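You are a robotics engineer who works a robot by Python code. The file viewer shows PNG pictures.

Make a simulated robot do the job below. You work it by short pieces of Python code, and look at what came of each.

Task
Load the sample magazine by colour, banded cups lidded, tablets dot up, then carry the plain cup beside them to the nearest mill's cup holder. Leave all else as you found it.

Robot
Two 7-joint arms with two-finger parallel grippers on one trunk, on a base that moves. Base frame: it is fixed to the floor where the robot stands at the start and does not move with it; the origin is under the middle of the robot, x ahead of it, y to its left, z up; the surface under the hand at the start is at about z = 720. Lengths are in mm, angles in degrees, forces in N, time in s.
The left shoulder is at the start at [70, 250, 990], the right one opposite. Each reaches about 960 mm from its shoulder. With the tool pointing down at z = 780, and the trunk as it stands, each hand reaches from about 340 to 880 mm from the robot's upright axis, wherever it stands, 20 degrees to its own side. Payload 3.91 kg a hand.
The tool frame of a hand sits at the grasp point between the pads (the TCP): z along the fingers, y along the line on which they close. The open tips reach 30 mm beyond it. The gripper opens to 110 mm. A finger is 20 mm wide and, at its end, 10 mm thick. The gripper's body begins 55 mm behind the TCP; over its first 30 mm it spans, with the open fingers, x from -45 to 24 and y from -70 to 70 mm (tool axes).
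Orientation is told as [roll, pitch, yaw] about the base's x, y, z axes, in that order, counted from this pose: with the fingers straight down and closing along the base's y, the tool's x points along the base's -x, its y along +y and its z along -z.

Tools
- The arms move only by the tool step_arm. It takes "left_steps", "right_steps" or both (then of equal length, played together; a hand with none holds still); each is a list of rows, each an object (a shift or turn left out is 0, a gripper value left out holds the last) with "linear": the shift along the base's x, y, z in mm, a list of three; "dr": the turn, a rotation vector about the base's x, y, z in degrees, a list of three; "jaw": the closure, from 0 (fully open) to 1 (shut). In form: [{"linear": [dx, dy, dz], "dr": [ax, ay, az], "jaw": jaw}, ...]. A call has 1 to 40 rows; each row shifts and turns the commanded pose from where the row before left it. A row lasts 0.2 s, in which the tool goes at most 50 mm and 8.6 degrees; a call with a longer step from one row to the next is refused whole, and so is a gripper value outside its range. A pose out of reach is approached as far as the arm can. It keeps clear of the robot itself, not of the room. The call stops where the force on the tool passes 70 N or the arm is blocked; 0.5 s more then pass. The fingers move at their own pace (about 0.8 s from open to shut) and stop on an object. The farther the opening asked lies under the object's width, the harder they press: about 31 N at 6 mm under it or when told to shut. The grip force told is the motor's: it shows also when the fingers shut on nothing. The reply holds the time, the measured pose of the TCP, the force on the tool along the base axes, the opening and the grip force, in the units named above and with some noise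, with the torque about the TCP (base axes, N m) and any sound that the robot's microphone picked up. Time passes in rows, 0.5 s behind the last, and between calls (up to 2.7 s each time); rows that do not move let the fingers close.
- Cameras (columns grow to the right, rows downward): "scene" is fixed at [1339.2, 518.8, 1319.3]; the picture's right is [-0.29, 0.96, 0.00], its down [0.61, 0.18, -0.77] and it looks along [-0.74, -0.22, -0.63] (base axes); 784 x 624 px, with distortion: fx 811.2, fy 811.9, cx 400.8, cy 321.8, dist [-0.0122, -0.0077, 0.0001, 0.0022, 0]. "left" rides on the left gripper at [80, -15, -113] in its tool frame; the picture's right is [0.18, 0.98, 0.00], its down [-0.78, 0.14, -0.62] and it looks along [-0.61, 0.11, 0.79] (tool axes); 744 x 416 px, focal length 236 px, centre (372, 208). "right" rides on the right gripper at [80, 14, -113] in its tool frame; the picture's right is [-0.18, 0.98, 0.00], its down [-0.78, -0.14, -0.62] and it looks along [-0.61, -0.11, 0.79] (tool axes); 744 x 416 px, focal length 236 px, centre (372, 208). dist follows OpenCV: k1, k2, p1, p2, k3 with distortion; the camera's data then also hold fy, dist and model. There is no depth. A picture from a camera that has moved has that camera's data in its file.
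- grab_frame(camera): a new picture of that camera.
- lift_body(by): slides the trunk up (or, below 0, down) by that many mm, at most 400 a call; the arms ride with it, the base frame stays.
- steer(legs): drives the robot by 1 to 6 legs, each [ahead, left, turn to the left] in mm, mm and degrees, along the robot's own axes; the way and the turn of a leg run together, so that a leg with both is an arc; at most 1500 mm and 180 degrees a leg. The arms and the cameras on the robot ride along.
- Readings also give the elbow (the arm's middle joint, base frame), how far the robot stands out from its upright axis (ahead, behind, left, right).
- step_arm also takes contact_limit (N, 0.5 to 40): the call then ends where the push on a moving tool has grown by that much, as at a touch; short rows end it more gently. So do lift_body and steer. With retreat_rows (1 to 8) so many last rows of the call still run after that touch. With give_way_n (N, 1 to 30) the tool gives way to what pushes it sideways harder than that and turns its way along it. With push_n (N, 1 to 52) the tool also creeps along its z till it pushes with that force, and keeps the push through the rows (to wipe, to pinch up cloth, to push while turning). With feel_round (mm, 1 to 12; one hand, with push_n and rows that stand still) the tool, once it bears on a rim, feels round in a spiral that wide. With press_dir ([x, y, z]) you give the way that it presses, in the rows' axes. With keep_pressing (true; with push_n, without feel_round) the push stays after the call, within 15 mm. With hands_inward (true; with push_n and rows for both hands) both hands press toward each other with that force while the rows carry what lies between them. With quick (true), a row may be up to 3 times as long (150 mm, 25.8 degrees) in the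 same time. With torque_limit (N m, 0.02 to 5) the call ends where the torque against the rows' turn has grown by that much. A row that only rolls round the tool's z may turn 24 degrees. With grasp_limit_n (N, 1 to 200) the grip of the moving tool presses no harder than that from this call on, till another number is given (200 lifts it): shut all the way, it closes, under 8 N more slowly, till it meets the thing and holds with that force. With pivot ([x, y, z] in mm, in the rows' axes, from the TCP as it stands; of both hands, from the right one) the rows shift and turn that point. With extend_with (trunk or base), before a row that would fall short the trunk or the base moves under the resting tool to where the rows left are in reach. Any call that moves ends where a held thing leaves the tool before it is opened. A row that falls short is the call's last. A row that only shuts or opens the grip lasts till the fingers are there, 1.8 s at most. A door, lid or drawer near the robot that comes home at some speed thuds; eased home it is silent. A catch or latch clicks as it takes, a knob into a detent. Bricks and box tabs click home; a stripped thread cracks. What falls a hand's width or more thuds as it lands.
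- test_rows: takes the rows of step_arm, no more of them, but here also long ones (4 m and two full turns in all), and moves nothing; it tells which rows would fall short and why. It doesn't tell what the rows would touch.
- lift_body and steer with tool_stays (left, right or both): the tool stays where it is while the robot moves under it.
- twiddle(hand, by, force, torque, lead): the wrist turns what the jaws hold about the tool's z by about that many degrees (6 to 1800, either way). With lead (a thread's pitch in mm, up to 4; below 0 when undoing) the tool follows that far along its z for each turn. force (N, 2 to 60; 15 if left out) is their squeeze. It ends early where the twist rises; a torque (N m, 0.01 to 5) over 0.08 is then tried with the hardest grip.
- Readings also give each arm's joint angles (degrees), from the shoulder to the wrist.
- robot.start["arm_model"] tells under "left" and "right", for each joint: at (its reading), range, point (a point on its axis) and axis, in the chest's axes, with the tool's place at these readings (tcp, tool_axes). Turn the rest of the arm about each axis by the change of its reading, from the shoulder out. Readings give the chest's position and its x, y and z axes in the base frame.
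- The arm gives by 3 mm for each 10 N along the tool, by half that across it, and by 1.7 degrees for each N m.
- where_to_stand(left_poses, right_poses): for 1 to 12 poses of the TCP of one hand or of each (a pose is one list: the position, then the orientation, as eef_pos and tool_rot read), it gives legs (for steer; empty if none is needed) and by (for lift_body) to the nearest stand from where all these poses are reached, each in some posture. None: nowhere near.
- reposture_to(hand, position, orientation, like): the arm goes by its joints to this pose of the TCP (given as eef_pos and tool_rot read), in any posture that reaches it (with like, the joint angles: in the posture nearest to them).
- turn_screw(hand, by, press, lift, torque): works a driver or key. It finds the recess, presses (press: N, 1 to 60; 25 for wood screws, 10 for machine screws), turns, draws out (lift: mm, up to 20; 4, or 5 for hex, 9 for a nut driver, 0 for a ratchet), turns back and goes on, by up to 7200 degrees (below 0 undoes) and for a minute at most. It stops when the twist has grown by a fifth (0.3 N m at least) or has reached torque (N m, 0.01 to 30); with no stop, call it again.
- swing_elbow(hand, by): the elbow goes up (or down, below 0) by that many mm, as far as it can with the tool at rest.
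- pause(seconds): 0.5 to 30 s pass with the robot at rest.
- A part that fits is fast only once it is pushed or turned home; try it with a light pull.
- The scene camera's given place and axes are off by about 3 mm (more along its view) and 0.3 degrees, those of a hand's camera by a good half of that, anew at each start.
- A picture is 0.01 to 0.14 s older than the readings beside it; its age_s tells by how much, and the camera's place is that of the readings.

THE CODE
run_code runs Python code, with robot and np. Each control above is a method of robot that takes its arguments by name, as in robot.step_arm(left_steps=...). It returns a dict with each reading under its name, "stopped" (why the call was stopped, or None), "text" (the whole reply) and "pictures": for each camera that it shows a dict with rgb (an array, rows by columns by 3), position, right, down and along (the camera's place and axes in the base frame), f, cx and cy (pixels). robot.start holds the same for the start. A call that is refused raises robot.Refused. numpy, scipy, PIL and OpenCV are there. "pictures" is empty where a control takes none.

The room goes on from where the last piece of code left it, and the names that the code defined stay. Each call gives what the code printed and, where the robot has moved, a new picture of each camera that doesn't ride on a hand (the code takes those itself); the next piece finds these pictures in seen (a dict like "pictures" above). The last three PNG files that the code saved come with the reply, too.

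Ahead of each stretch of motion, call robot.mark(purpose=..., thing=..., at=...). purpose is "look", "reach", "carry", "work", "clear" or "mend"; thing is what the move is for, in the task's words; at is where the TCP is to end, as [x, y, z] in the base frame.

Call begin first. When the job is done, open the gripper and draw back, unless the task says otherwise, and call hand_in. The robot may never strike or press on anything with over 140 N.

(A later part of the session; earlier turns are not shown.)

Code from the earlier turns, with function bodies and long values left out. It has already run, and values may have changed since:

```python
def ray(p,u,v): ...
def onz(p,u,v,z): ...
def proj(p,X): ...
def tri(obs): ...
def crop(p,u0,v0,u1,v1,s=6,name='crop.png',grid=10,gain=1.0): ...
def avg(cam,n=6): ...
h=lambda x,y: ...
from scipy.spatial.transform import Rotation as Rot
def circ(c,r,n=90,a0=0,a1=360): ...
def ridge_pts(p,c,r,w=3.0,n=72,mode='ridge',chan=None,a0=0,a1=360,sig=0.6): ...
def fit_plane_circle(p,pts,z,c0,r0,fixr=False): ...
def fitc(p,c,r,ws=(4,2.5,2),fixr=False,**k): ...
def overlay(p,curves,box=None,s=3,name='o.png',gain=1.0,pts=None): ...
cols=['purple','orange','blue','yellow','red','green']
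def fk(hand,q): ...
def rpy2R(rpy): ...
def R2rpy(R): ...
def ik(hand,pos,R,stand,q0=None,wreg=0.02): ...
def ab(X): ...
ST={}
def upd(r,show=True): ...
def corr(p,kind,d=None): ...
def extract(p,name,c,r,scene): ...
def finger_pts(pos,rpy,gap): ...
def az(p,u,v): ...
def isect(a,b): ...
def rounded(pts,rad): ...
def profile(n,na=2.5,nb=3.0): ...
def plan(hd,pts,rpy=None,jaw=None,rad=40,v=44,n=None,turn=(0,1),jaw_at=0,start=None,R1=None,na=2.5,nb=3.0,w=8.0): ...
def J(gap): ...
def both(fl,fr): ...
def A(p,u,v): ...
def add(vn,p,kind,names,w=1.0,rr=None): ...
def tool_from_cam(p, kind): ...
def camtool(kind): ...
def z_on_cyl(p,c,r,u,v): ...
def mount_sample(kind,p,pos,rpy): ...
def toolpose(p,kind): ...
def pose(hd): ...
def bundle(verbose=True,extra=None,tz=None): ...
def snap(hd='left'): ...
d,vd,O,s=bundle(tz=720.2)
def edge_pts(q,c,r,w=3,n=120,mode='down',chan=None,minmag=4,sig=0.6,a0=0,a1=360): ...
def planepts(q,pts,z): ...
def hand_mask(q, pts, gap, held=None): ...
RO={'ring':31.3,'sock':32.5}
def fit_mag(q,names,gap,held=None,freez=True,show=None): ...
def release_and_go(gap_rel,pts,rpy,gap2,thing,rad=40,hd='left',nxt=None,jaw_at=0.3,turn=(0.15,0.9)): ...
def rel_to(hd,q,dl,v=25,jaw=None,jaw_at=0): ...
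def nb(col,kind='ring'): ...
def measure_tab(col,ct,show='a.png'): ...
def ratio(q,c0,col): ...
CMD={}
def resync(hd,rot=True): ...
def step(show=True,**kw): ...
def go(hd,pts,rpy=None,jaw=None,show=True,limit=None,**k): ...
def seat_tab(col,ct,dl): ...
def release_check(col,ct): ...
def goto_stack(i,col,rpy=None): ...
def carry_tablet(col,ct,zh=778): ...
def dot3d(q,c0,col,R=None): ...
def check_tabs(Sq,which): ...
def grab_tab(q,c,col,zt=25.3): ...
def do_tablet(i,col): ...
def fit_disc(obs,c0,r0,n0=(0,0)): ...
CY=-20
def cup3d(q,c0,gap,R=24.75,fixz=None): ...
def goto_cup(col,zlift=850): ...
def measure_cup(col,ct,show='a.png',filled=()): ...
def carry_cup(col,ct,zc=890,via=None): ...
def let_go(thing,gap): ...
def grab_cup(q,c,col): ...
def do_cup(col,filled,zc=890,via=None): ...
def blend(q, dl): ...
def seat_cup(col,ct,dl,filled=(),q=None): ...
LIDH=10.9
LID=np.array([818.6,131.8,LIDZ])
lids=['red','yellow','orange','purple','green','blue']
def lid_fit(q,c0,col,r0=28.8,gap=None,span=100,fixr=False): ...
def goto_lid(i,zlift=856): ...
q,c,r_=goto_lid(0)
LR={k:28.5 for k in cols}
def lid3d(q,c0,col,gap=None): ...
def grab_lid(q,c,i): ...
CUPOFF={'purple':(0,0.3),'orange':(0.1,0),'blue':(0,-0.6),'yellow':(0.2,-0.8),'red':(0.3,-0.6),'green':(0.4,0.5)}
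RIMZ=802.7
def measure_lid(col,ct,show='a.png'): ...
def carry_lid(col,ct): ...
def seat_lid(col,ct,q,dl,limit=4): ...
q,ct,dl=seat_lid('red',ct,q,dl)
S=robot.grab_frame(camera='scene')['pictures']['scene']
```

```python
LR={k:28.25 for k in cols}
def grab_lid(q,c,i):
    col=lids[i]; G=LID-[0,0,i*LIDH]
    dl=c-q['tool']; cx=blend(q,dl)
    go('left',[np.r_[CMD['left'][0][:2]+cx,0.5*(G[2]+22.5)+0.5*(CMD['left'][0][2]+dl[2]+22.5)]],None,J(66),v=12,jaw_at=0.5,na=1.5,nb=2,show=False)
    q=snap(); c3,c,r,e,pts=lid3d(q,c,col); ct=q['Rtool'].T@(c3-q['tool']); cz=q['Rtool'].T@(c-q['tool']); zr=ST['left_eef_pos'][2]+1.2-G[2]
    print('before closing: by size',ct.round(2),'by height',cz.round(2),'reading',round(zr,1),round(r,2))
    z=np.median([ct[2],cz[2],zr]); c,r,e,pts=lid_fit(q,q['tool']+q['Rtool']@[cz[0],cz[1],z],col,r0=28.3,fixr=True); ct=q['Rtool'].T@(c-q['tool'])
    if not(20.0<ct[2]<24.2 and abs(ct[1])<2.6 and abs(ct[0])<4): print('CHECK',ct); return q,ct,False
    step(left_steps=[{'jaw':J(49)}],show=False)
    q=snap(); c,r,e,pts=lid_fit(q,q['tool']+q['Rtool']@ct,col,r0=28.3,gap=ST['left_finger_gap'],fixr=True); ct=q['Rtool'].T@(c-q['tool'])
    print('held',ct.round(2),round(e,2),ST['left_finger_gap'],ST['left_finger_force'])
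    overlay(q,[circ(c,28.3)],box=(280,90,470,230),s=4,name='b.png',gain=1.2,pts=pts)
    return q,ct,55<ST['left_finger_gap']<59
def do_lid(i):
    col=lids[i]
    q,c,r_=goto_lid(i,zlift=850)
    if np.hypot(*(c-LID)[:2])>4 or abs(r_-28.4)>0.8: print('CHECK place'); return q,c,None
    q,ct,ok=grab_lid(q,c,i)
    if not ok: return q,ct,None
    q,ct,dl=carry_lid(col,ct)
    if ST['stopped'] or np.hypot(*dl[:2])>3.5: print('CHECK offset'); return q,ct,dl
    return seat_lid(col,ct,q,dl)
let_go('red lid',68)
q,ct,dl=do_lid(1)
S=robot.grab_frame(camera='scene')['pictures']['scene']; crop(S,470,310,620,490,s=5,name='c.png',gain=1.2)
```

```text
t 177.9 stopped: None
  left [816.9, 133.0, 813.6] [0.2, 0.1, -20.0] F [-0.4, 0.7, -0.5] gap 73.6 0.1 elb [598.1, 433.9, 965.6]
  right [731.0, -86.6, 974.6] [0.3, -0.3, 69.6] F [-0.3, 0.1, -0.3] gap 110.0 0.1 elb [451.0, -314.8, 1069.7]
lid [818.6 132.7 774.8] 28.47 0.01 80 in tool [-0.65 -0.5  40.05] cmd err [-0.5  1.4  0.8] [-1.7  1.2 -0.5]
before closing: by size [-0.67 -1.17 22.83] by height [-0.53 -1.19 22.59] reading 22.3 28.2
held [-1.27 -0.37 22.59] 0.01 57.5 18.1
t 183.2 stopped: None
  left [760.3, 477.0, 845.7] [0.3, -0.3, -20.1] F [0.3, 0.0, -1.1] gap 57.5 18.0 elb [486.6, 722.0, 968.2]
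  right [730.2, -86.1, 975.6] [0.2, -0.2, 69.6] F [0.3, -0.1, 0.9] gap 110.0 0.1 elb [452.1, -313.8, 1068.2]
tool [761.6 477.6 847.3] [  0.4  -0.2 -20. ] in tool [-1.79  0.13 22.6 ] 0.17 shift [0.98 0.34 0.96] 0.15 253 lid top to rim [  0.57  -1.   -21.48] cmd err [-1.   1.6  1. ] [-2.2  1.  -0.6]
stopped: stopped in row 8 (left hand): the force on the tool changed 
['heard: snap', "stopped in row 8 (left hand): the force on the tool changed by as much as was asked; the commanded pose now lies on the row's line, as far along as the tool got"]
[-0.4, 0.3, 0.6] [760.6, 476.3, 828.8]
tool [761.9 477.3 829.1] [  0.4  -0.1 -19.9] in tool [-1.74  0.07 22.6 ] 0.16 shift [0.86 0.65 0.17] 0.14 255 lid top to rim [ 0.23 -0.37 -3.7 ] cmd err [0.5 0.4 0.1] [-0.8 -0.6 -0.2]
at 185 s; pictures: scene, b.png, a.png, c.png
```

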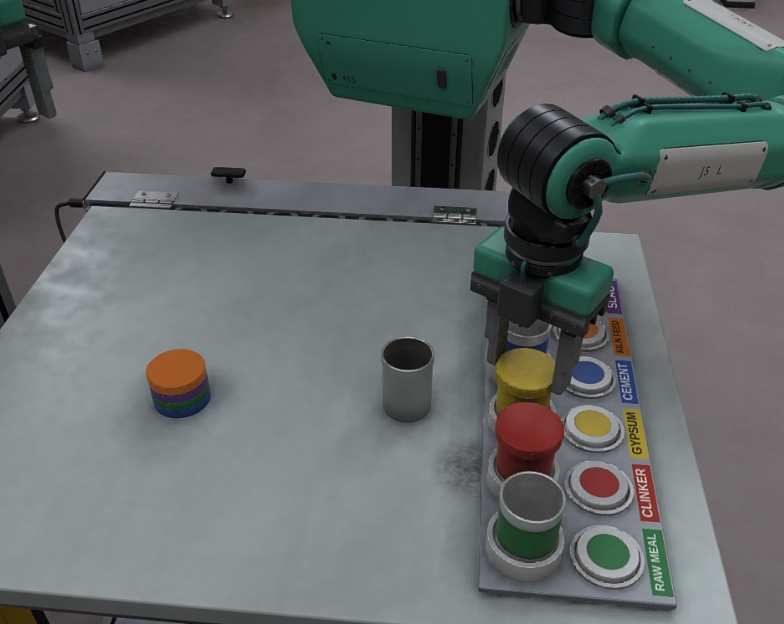

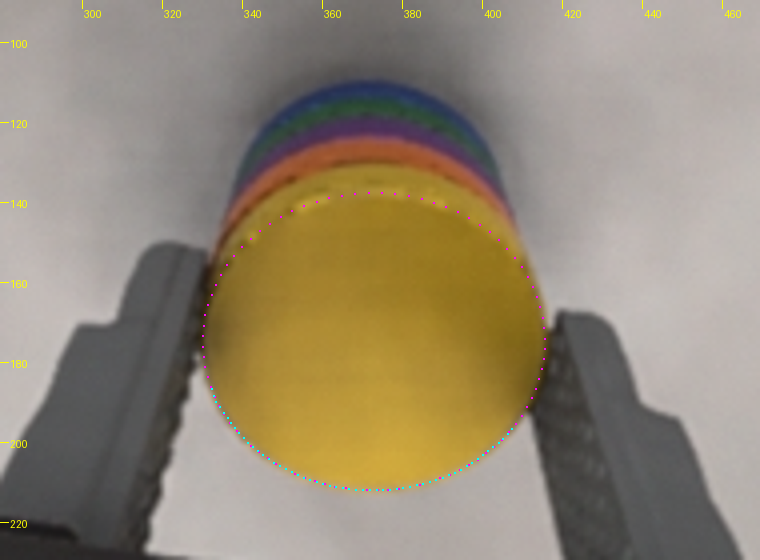

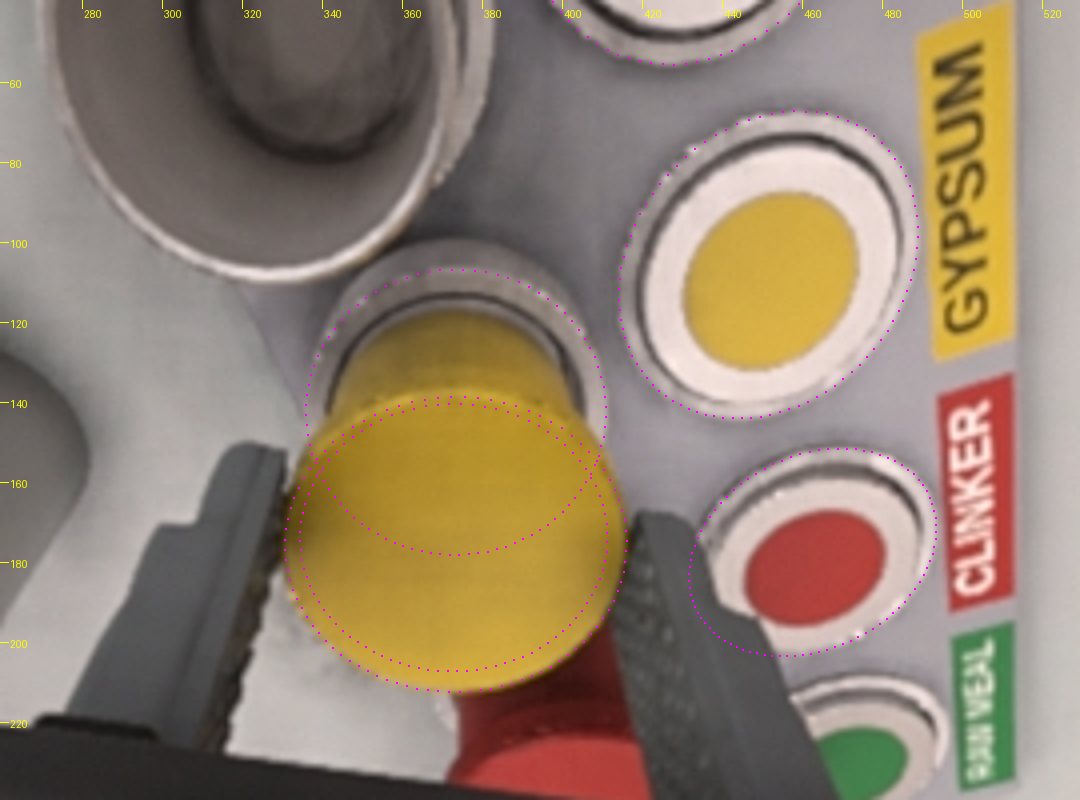

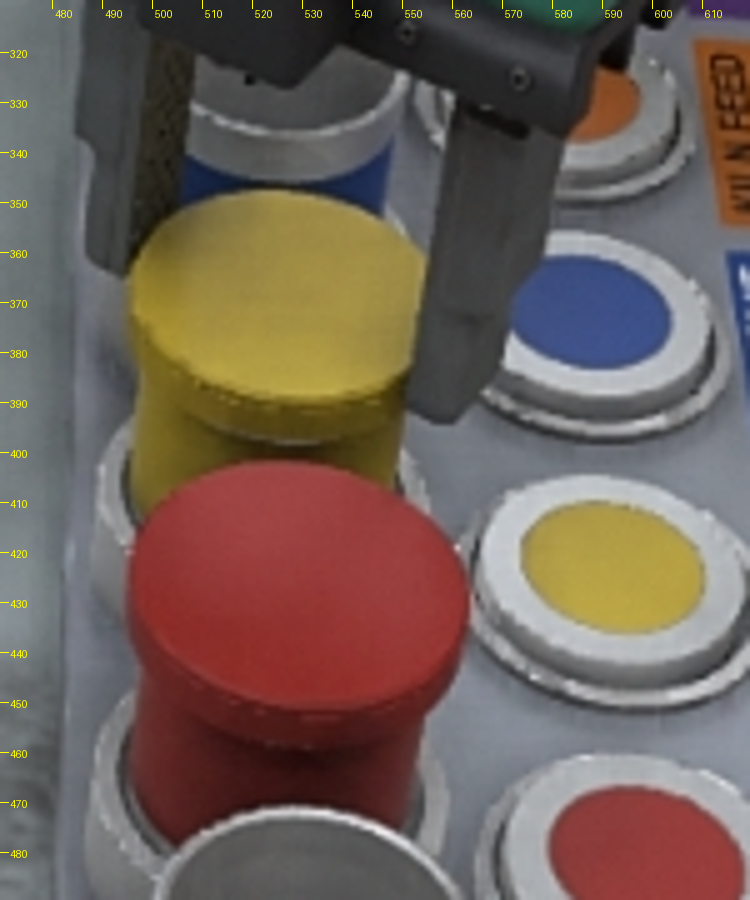

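```python
let_go('yellow lid',68)
q,ct,dl=do_lid(2)
S=robot.grab_frame(camera='scene')['pictures']['scene']; crop(S,470,230,620,490,s=5,name='c.png',gain=1.2)
```

```text
t 189.0 stopped: None
  left [817.7, 127.7, 801.1] [0.3, 0.0, -19.9] F [-0.2, -0.3, -0.4] gap 73.5 0.1 elb [596.0, 425.9, 959.0]
  right [730.0, -87.9, 975.2] [0.4, -0.2, 69.7] F [-0.8, 0.8, 0.9] gap 110.0 0.1 elb [451.6, -316.5, 1070.5]
lid [820.1 132.  763.9] 28.56 0.07 80 in tool [ 0.37  4.32 39.5 ] cmd err [ 0.2 -4.2  0.2] [-0.9 -4.1 -2.1]
before closing: by size [ 0.53  0.68 20.69] by height [ 0.29  0.73 21.11] reading 20.8 28.34
held [ 0.06 -0.37 20.79] 0.02 57.8 18.0
t 196.1 stopped: None
  left [617.3, 445.4, 845.0] [0.2, 0.0, -20.0] F [0.5, 0.4, 0.7] gap 57.8 18.3 elb [437.9, 766.9, 977.8]
  right [731.3, -85.8, 975.3] [0.3, -0.3, 69.5] F [-0.8, 0.6, -0.5] gap 110.0 0.0 elb [450.8, -313.6, 1067.5]
tool [618.6 445.3 846. ] [  0.2  -0.  -20. ] in tool [-0.32 -0.26 20.8 ] 0.09 shift [ 1.37 -1.25  0.12] 0.18 256 lid top to rim [  0.44   2.5  -22.46] cmd err [-0.1 -3.1  1.5] [-1.4 -3.   0.5]
stopped: stopped in row 4 (left hand): the force on the tool changed 
["stopped in row 4 (left hand): the force on the tool changed by as much as was asked; the commanded pose now lies on the row's line, as far along as the tool got"]
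[-0.2, -0.6, -0.1] [617.8, 446.8, 835.0]
tool [619.  446.8 835.1] [  0.1  -0.  -19.9] in tool [ 0.04 -0.28 20.8 ] 0.1 shift [ 0.67 -0.56  0.12] 0.19 245 lid top to rim [ -0.3   1.7 -11.5] cmd err [ 0.5 -0.   0. ] [-0.7  0.  -0. ]
at 197 s; pictures: scene, b.png, a.png, c.png
```

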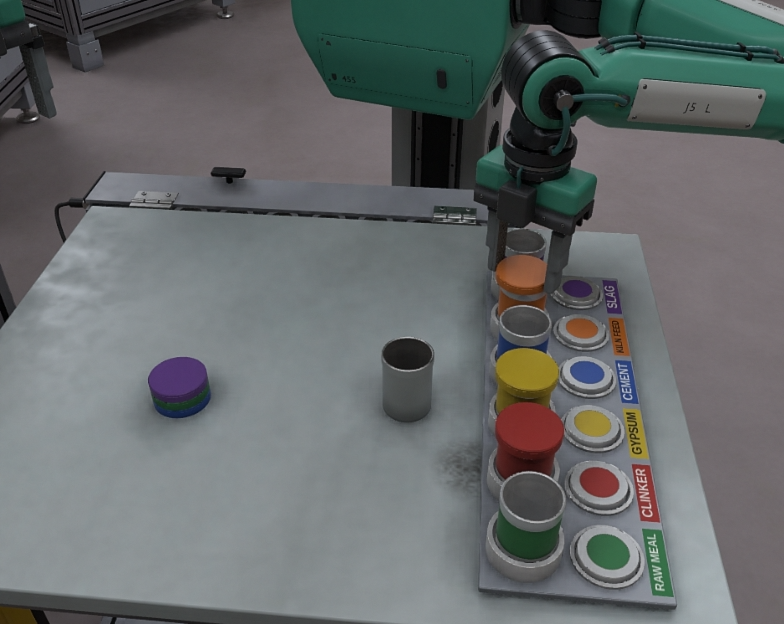

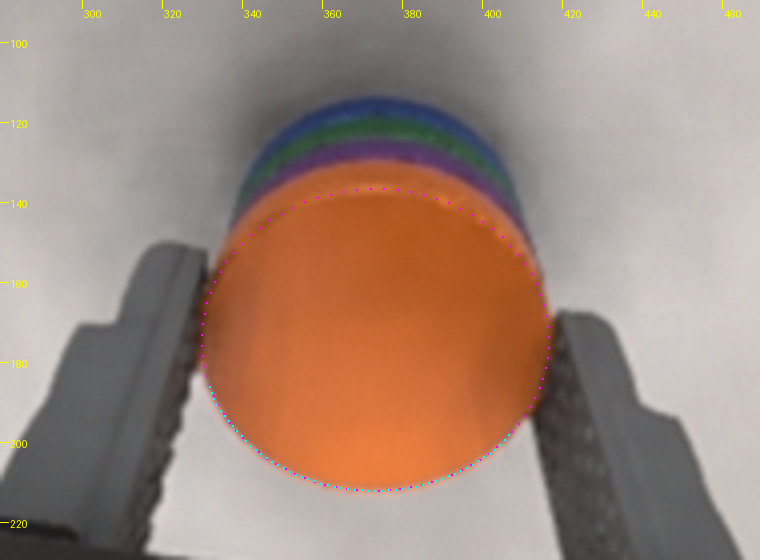

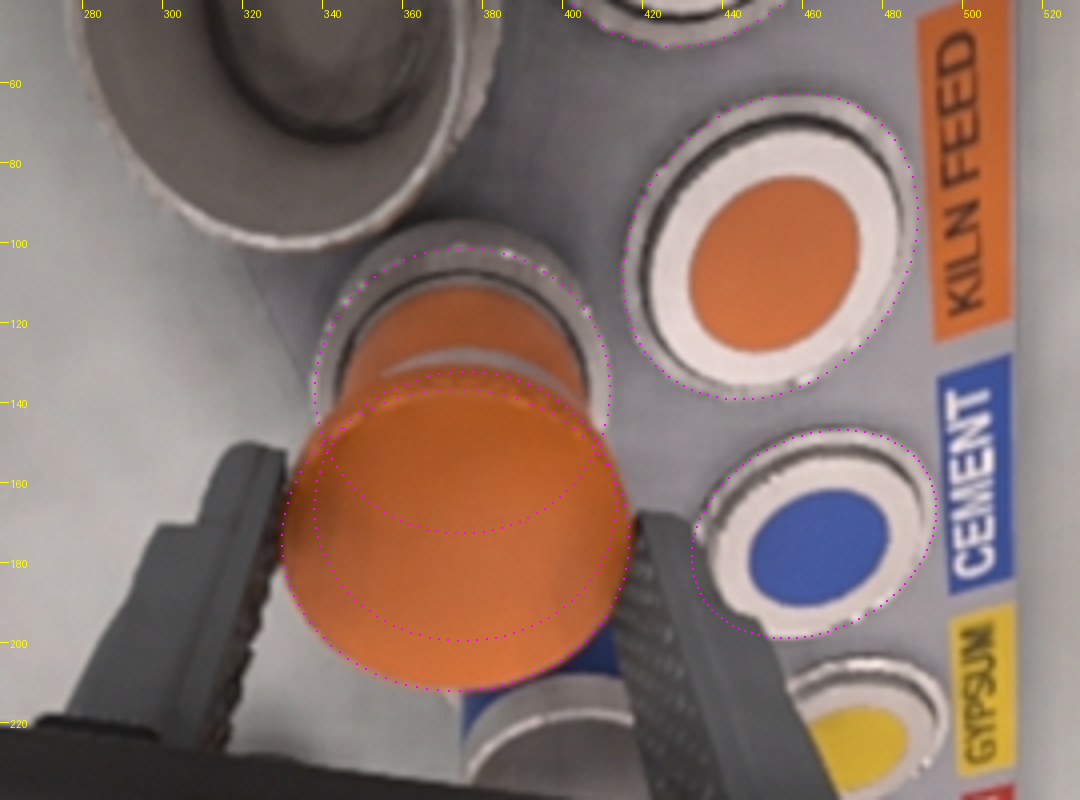

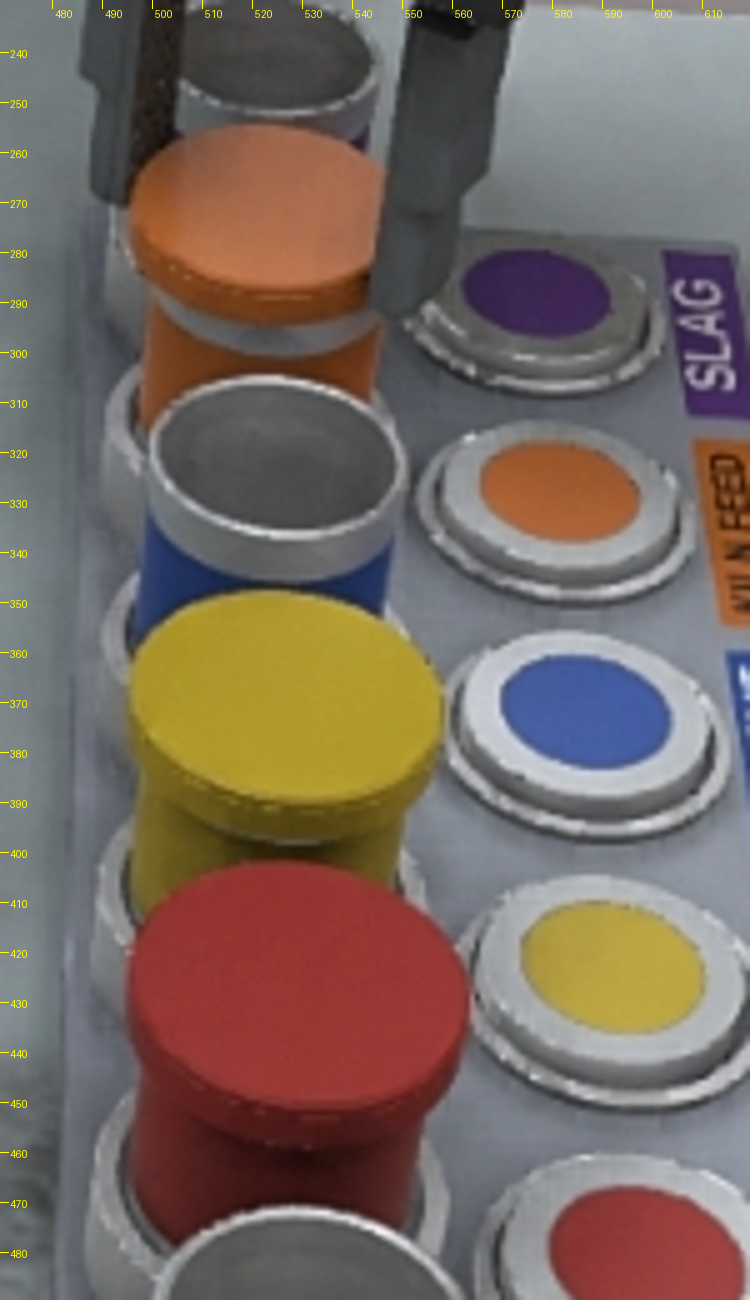

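```python
def blend(q,dl):
    return 0.85*dl[:2]
rows=[{'linear':[-0.2,1.6,0.8]}]+[{'linear':[0,0,-2.2]}]*6
r=step(left_steps=rows,contact_limit=4,show=False); print(r['left_wrist_force'],r['left_eef_pos'])
q,ct,dl=measure_lid('orange',ct)
```

```text
stopped: stopped in row 6 (left hand): the force on the tool changed 
["stopped in row 6 (left hand): the force on the tool changed by as much as was asked; the commanded pose now lies on the row's line, as far along as the tool got"]
[-1.0, -0.1, 0.2] [618.9, 449.4, 827.8]
tool [620.2 448.7 829.2] [  0.2   0.1 -20. ] in tool [4.00e-02 2.00e-02 2.08e+01] 0.24 shift [ 1.27 -0.86  0.29] 0.18 240 lid top to rim [-0.98 -0.88 -5.51] cmd err [ 0.5 -0.3  0.5] [-0.8  0.4 -0.8]
at 199 s; pictures: scene, a.png
```

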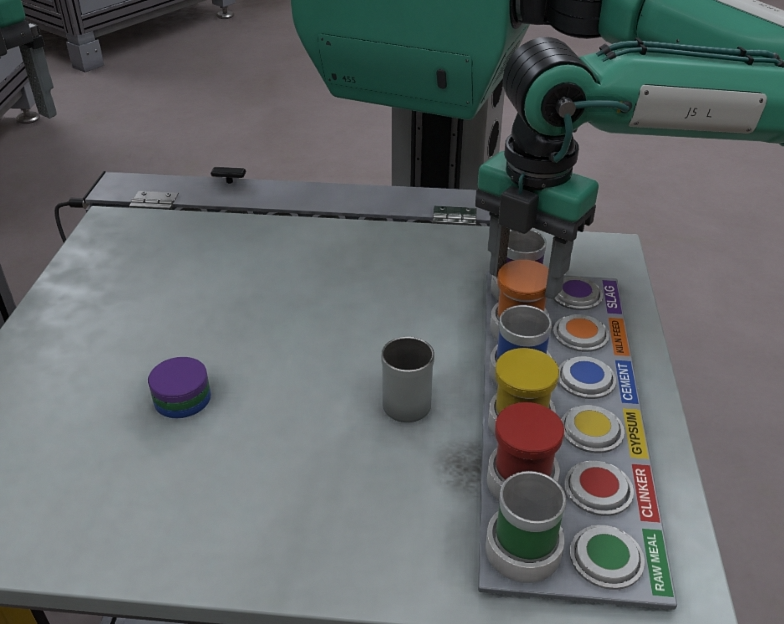

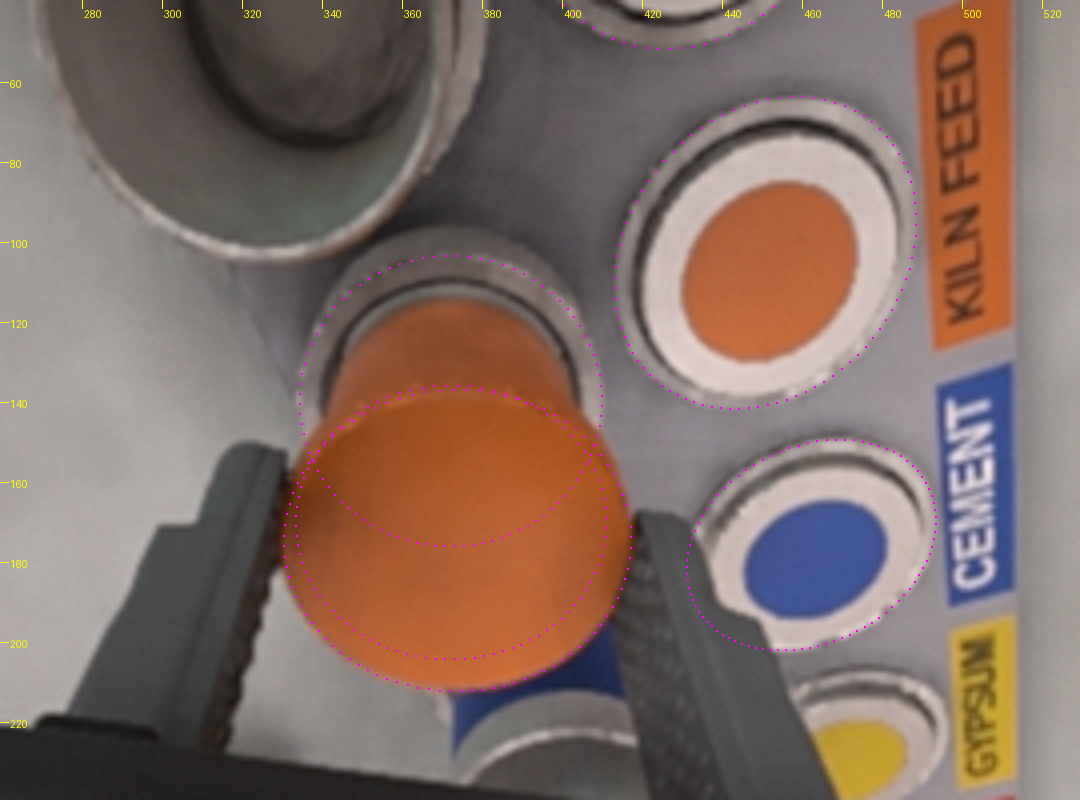

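```python
rows=[{'linear':[-0.4,-0.4,-2]}]+[{'linear':[0,0,-1.5]}]*4
r=step(left_steps=rows,contact_limit=9,show=False); print(r['left_wrist_force'],r['left_eef_pos'])
q,ct,dl=measure_lid('orange',ct)
S=robot.grab_frame(camera='scene')['pictures']['scene']; crop(S,470,230,620,490,s=5,name='c.png',gain=1.2)
```

```text
stopped: stopped in row 5 (left hand): the force on the tool changed 
['heard: snap']
[0.0, -1.8, 0.5] [617.7, 447.9, 826.5]
tool [618.9 449.4 827.6] [  0.1  -0.2 -19.9] in tool [-0.8   0.09 20.8 ] 0.19 shift [ 1.26 -0.34  0.83] 0.17 247 lid top to rim [-0.52 -0.74 -3.73] cmd err [0.5 0.6 0.5] [-0.7 -0.9 -0.7]
at 201 s; pictures: scene, a.png, c.png
```

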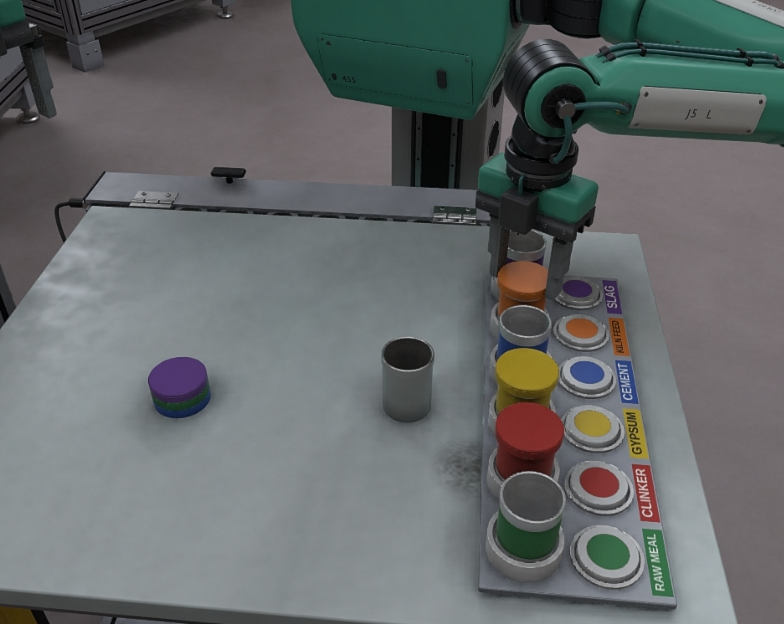

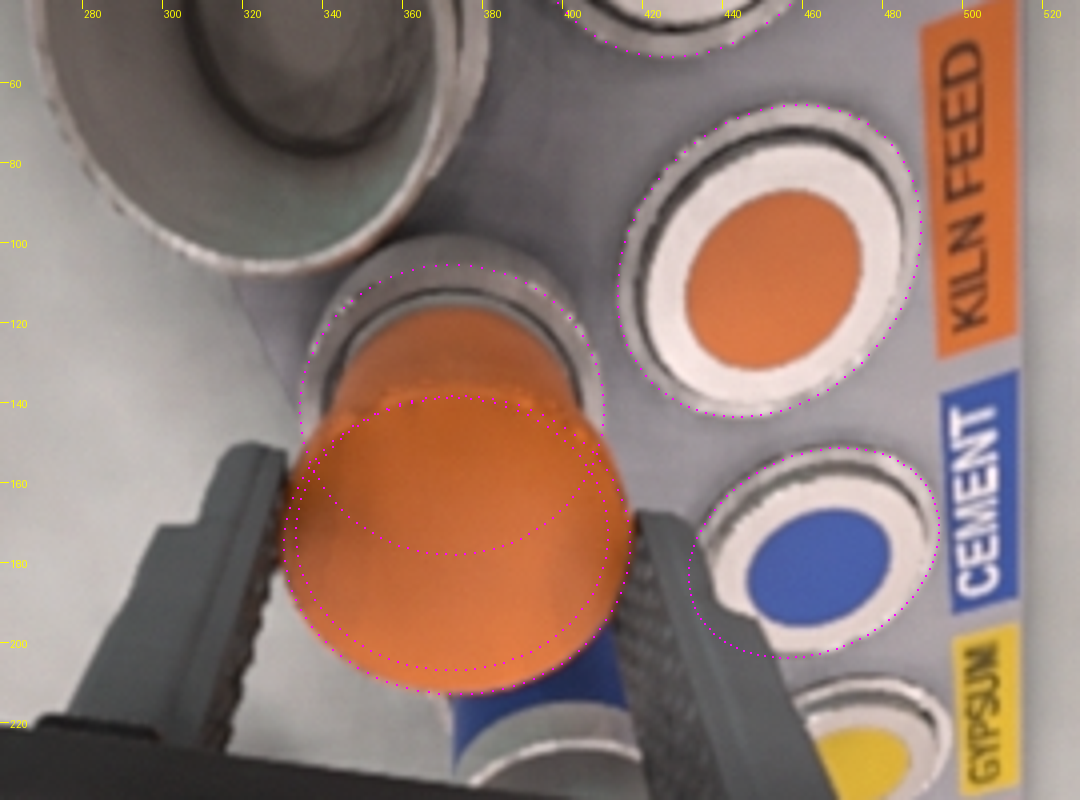

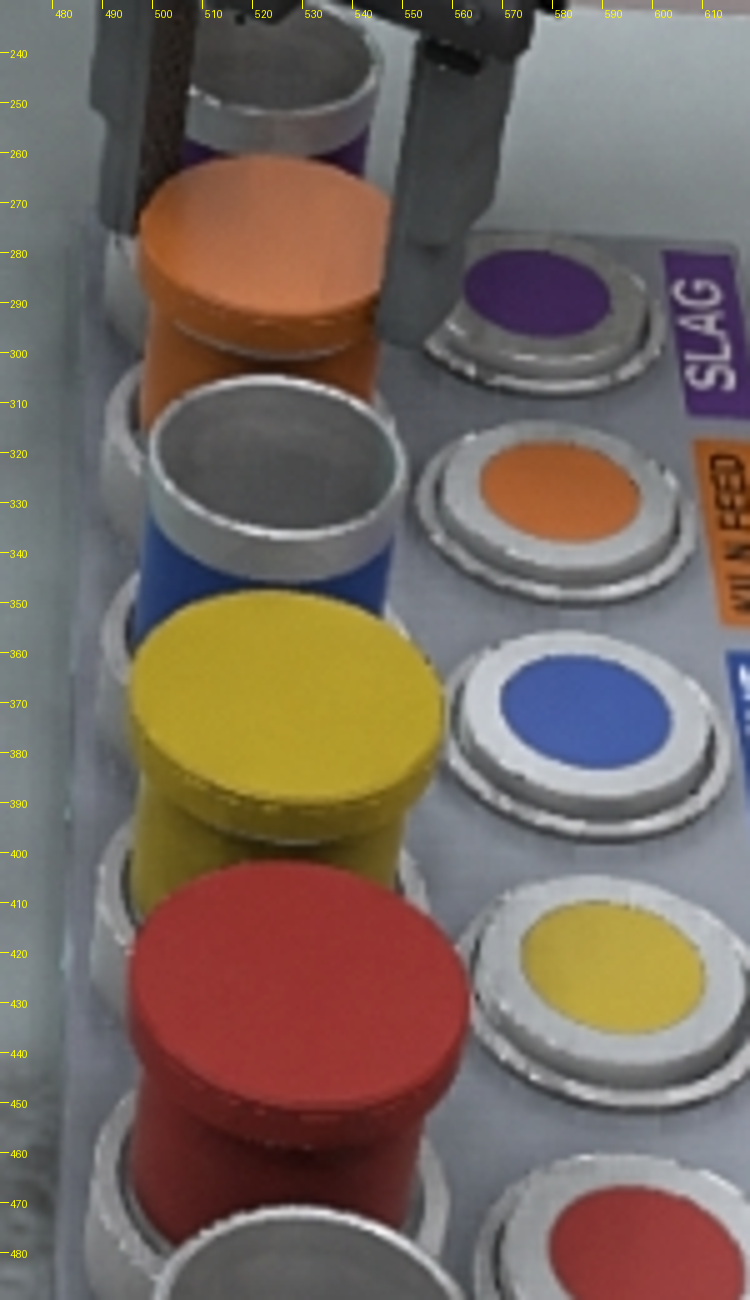

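```python
def relax(q,k=0.5):
    m=(q['tool']+np.array(ST['left_eef_pos'])+[0.6,0.3,0.6])/2
    p,R_=CMD['left']; CMD['left']=(p+k*(m-p),R_)
def seat_lid(col,ct,q,dl,limit=7):
    h_=-dl[2]-11; cx=blend(q,dl)
    rows=[{'linear':[cx[0],cx[1],-h_*0.45]},{'linear':[0,0,-(h_*0.55-1.5)]}]+[{'linear':[0,0,-2.3]}]*7
    keep=CMD['left'][0][:2]+cx
    r=step(left_steps=rows,contact_limit=limit,show=False); print(r['left_wrist_force'],r['left_eef_pos'])
    CMD['left']=(np.r_[keep,CMD['left'][0][2]],CMD['left'][1])
    return measure_lid(col,ct)
def do_lid(i):
    col=lids[i]
    q,c,r_=goto_lid(i,zlift=850); relax(q)
    if np.hypot(*(c-LID)[:2])>4 or abs(r_-28.4)>0.8: print('CHECK place'); return q,c,None
    q,ct,ok=grab_lid(q,c,i)
    if not ok: return q,ct,None
    relax(q)
    q,ct,dl=carry_lid(col,ct)
    if ST['stopped'] or np.hypot(*dl[:2])>3.5: print('CHECK offset'); return q,ct,dl
    relax(q,0.3)
    return seat_lid(col,ct,q,dl)
qq=snap(); sh,_,_=fit_mag(qq,['ring_purple','ring_orange','ring_blue'],57,(30,20,32))
c3,c,r,e,pts=cup3d(qq,np.r_[O['sock_purple'][:2],RIMZ]+sh,57,R=24.6); print('purple cup offset',(c-O['sock_purple']-sh).round(2),r,e,len(pts))
let_go('orange lid',68)
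q,ct,dl=do_lid(3)
S=robot.grab_frame(camera='scene')['pictures']['scene']; crop(S,470,200,620,400,s=5,name='c.png',gain=1.2)
```

```text
purple cup offset [-0.64  0.62 50.56] 24.84270180149732 0.18970055661687368 68
t 205.1 stopped: None
  left [819.3, 133.1, 793.0] [0.4, -0.3, -20.0] F [-0.4, -0.7, -0.4] gap 74.6 0.0 elb [594.9, 434.8, 963.9]
  right [730.1, -86.5, 975.6] [0.5, -0.3, 69.6] F [0.7, -0.2, 0.0] gap 110.0 0.1 elb [447.8, -317.5, 1070.6]
lid [818.8 131.4 753. ] 28.21 0.08 80 in tool [ 1.94 -1.65 39.96] cmd err [2.3 0.3 0.7] [0.7 1.3 0.7]
before closing: by size [-0.66  0.77 23.19] by height [-0.61  0.76 23.1 ] reading 23.6 28.23
held [-0.34 -0.34 23.18] 0.08 57.7 19.2
t 211.4 stopped: None
  left [543.8, 434.8, 846.0] [0.2, -0.2, -19.9] F [-0.6, 0.2, -0.1] gap 57.7 18.7 elb [422.3, 778.0, 976.8]
  right [730.5, -86.0, 976.2] [0.4, -0.2, 69.6] F [0.0, -0.2, -0.4] gap 110.0 0.0 elb [451.8, -312.4, 1065.4]
tool [546.8 435.9 847.2] [  0.3  -0.3 -19.9] in tool [-0.9   0.34 23.19] 0.18 shift [ 2.15 -0.46  0.58] 0.18 189 lid top to rim [ -0.45  -1.28 -21.05] cmd err [1.1 1.  0.3] [-1.9 -0.1 -0.9]
stopped: stopped in row 8 (left hand): the force on the tool changed 
['heard: snap', "stopped in row 8 (left hand): the force on the tool changed by as much as was asked; the commanded pose now lies on the row's line, as far along as the tool got"]
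[0.6, 0.3, -0.2] [544.3, 435.8, 828.5]
tool [543.9 434.7 829.3] [  0.2  -0.1 -19.9] in tool [-1.01  0.36 23.19] 0.24 shift [-0.53 -0.59 -0.25] 0.17 191 lid top to rim [-0.27 -0.13 -3.55] cmd err [-1.4  0.7  0.3] [-1.   1.8 -0.5]
at 214 s; pictures: scene, b.png, a.png, c.png
```

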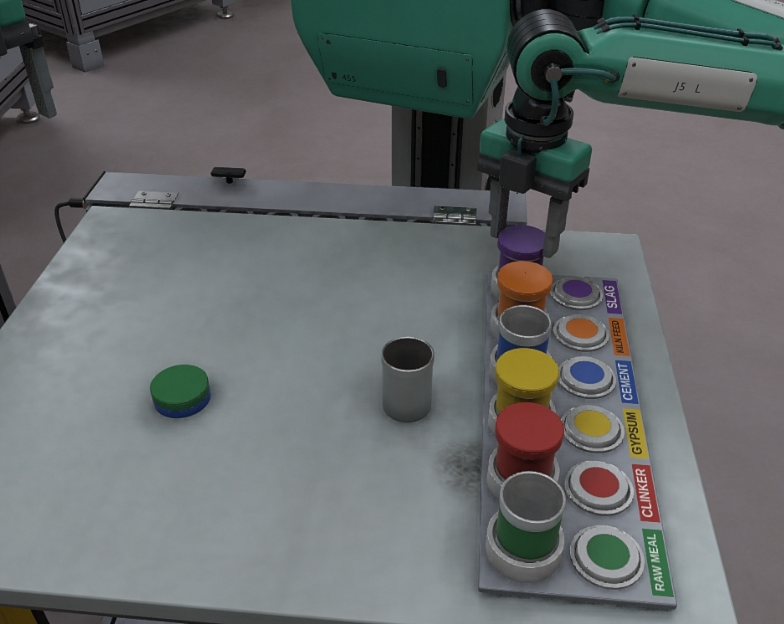

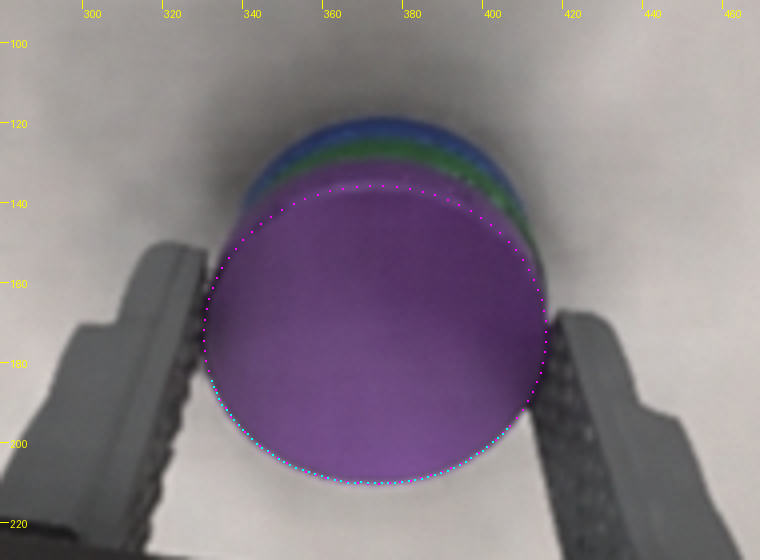

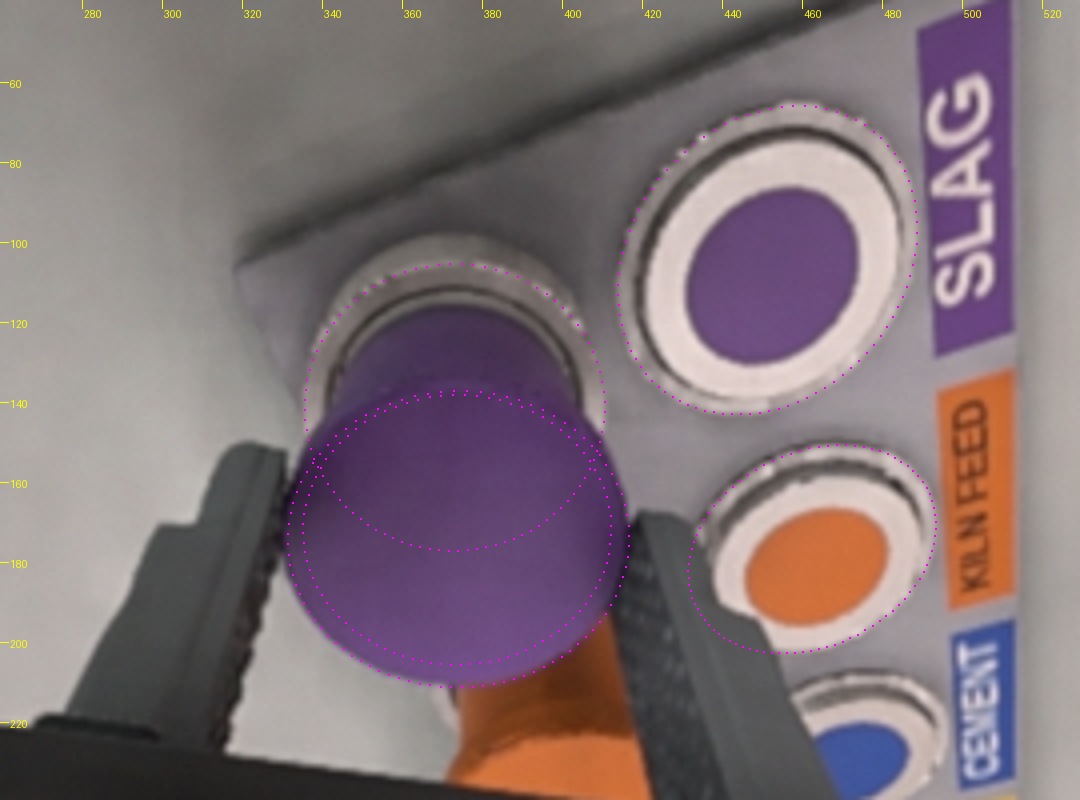

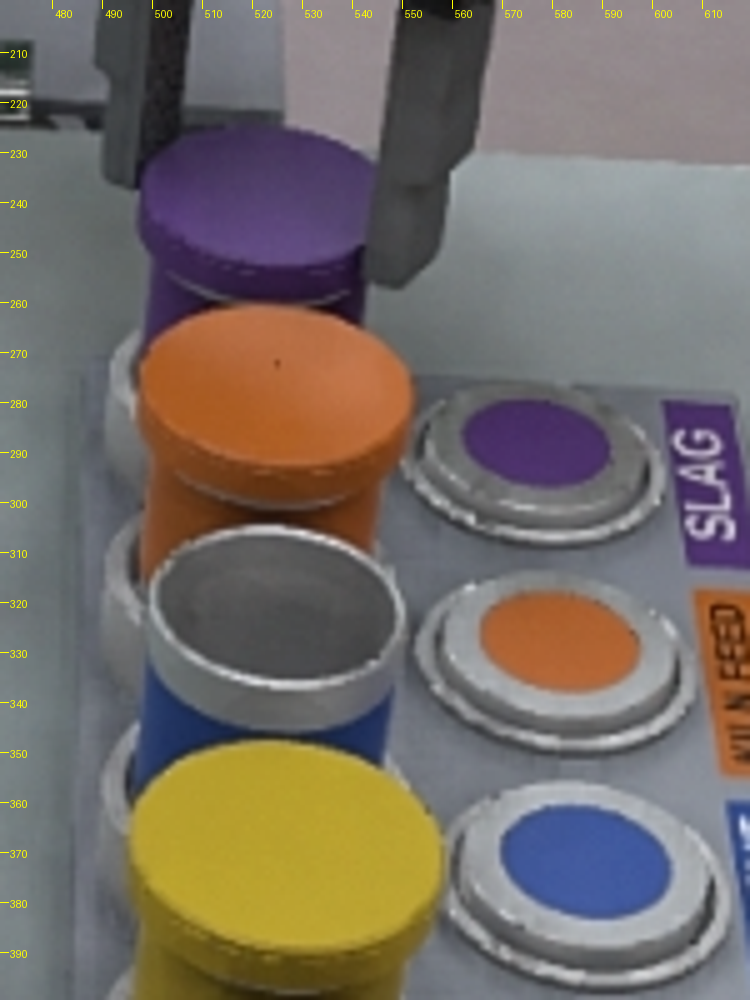

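```python
let_go('purple lid',68)
q,ct,dl=do_lid(4)
S=robot.grab_frame(camera='scene')['pictures']['scene']; crop(S,470,420,640,600,s=5,name='c.png',gain=1.2)
```

```text
t 218.0 stopped: None
  left [818.4, 130.9, 778.4] [0.1, -0.1, -20.0] F [0.0, -0.6, 0.0] gap 73.4 0.0 elb [598.6, 429.7, 961.6]
  right [730.3, -87.8, 974.9] [0.4, -0.3, 69.5] F [-0.2, -0.2, 0.0] gap 110.0 0.0 elb [450.2, -311.2, 1067.4]
lid [819.  132.2 742.1] 28.62 0.09 80 in tool [ 0.05  0.87 39.2 ] cmd err [ 0.1 -0.5 -0.1] [-0.2 -0.9 -3. ]
before closing: by size [ 0.45 -0.43 20.66] by height [ 0.12 -0.37 21.21] reading 21.5 28.37
held [ 0.2  -0.37 21.21] 0.08 57.7 18.1
t 224.5 stopped: None
  left [908.5, 505.0, 846.4] [0.4, -0.1, -19.9] F [0.3, -0.5, -0.3] gap 57.6 17.4 elb [555.1, 624.2, 990.5]
  right [731.0, -86.9, 976.2] [0.4, -0.1, 69.7] F [-0.1, -0.6, -0.3] gap 110.0 0.2 elb [455.0, -315.9, 1059.2]
tool [909.1 504.9 847.6] [  0.4  -0.1 -20. ] in tool [ 0.44 -0.19 21.21] 0.09 shift [ 0.95 -0.17  1.24] 0.16 167 lid top to rim [  0.45  -0.1  -23.03] cmd err [-0.   0.2  2.7] [-0.6  0.4  1.5]
stopped: stopped in row 7 (left hand): the force on the tool changed 
[-0.6, 1.9, 1.0] [910.6, 504.5, 830.2]
tool [911.  505.3 832.3] [  0.7  -0.1 -20.1] in tool [ 3.35 -0.16 21.21] 0.23 shift [1.65 0.85 1.23] 0.16 163 lid top to rim [ 1.91 -0.65 -7.74] cmd err [1.5 0.6 0.8] [ 1.1 -0.2 -1.2]
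at 226 s; pictures: scene, b.png, a.png, c.png
```

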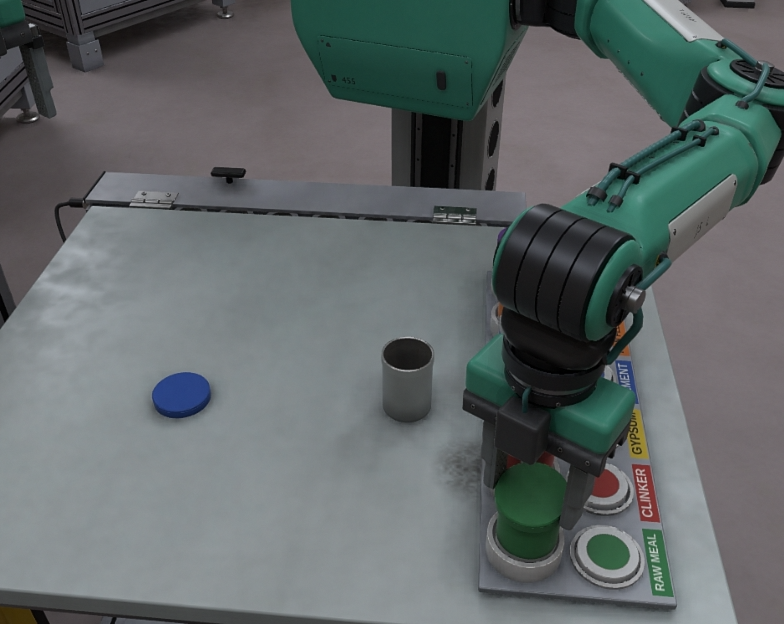

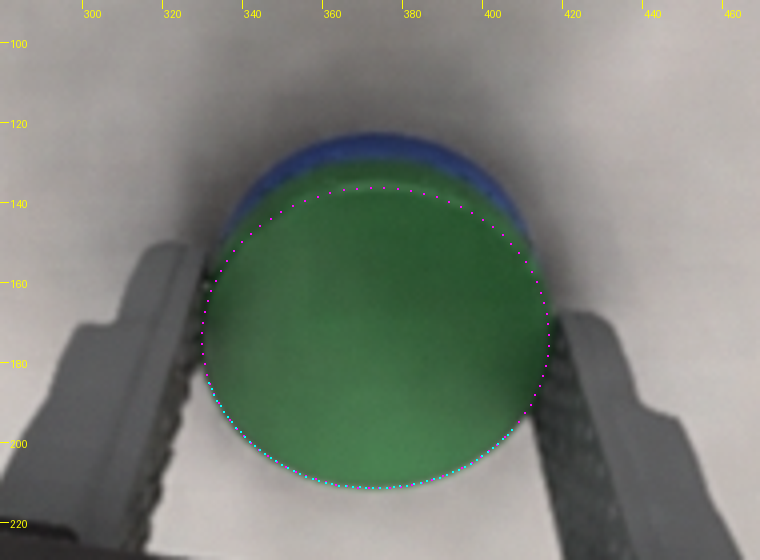

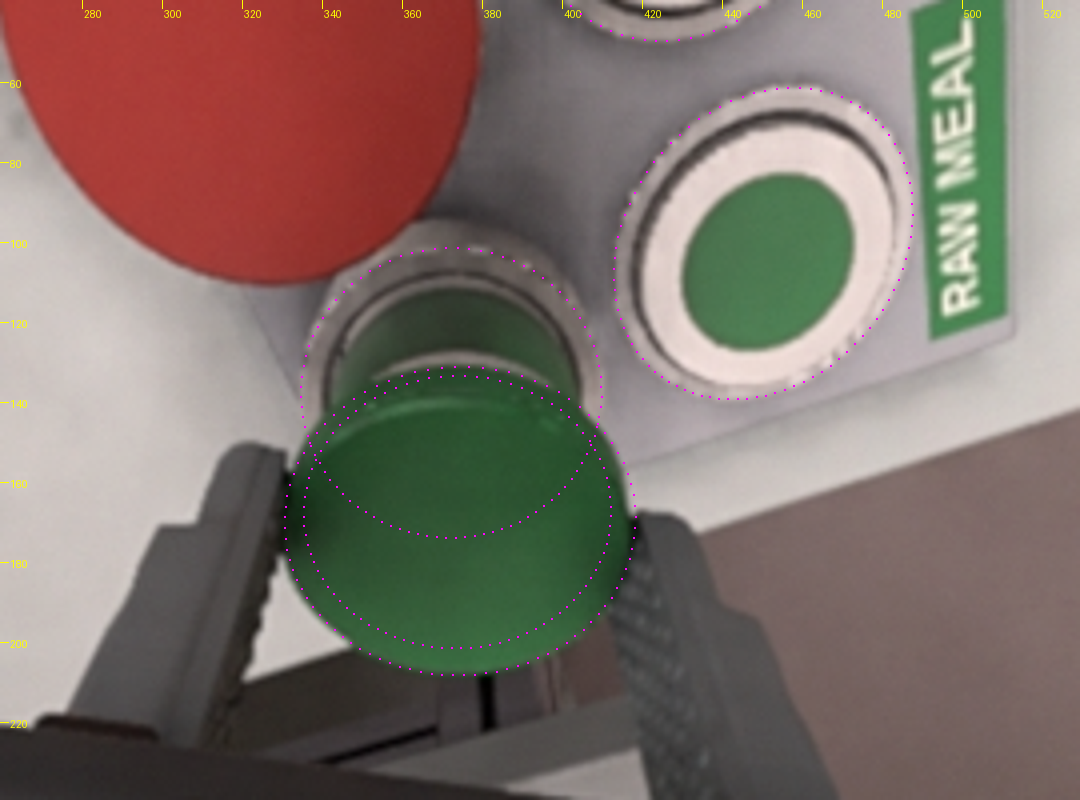

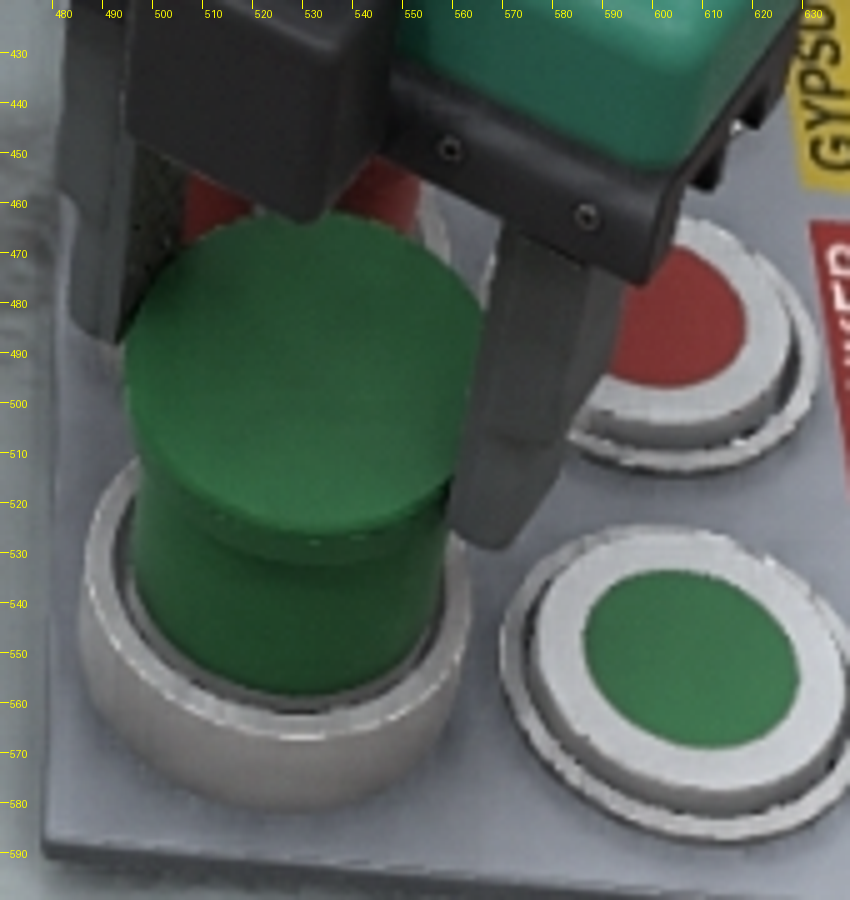

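```python
q=snap(); S=robot.grab_frame(camera='scene')['pictures']['scene']; Sq=corr(S,'S')
sh,_,_=fit_mag(q,['ring_red','ring_green'],57.6,(30,20,32)); print(sh,q['tool'],O['sock_green'])
def tcirc(c,r,tilt,R_,n=90):
    Rl=R_@Rot.from_euler('y',tilt,degrees=True).as_matrix(); return c+circ([0,0,0],r,n)@Rl.T
ax=q['tool']+q['Rtool']@[0.44,-0.2,25.5]
def lidcurves(tilt,off=(0,0,0)):
    Rl=q['Rtool']@Rot.from_euler('y',tilt,degrees=True).as_matrix()
    return [tcirc(ax+off+Rl@[0,0,-4.3],28.3,tilt,q['Rtool']),tcirc(ax+off+Rl@[0,0,6.6],29.1,tilt,q['Rtool'])]
for t in(6,8,10,12):
    C=lidcurves(t); uv=proj(q,C[0]); uv2=proj(q,C[1]); print(t,uv[:,1].min().round(1),uv[:,1].max().round(1),uv2[:,1].min().round(1))
cupc=np.r_[O['sock_green'][:2]+CUPOFF['green'],RIMZ]
band=[circ(cupc-[0,0,11.5],25.6),circ(cupc-[0,0,47],25.6)]
overlay(q,lidcurves(9)+[b+sh for b in band],box=(320,90,430,220),s=9,name='a.png',gain=1.4)
overlay(Sq,lidcurves(9,-sh+[0,-0.7,0])+[b+[0,-0.7,0] for b in band],box=(475,445,585,590),s=8,name='b.png',gain=1.5)
```

```text
[1.65199854 0.85400348 1.2203703 ] [911.01169773 505.29436099 832.26586116] [907.77406963 504.53322048 752.14216345]
6 138.9 209.3 128.9
8 140.0 208.5 129.4
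10 141.1 207.7 129.9
12 142.3 206.9 130.4
at 226 s; pictures: a.png, b.png
```

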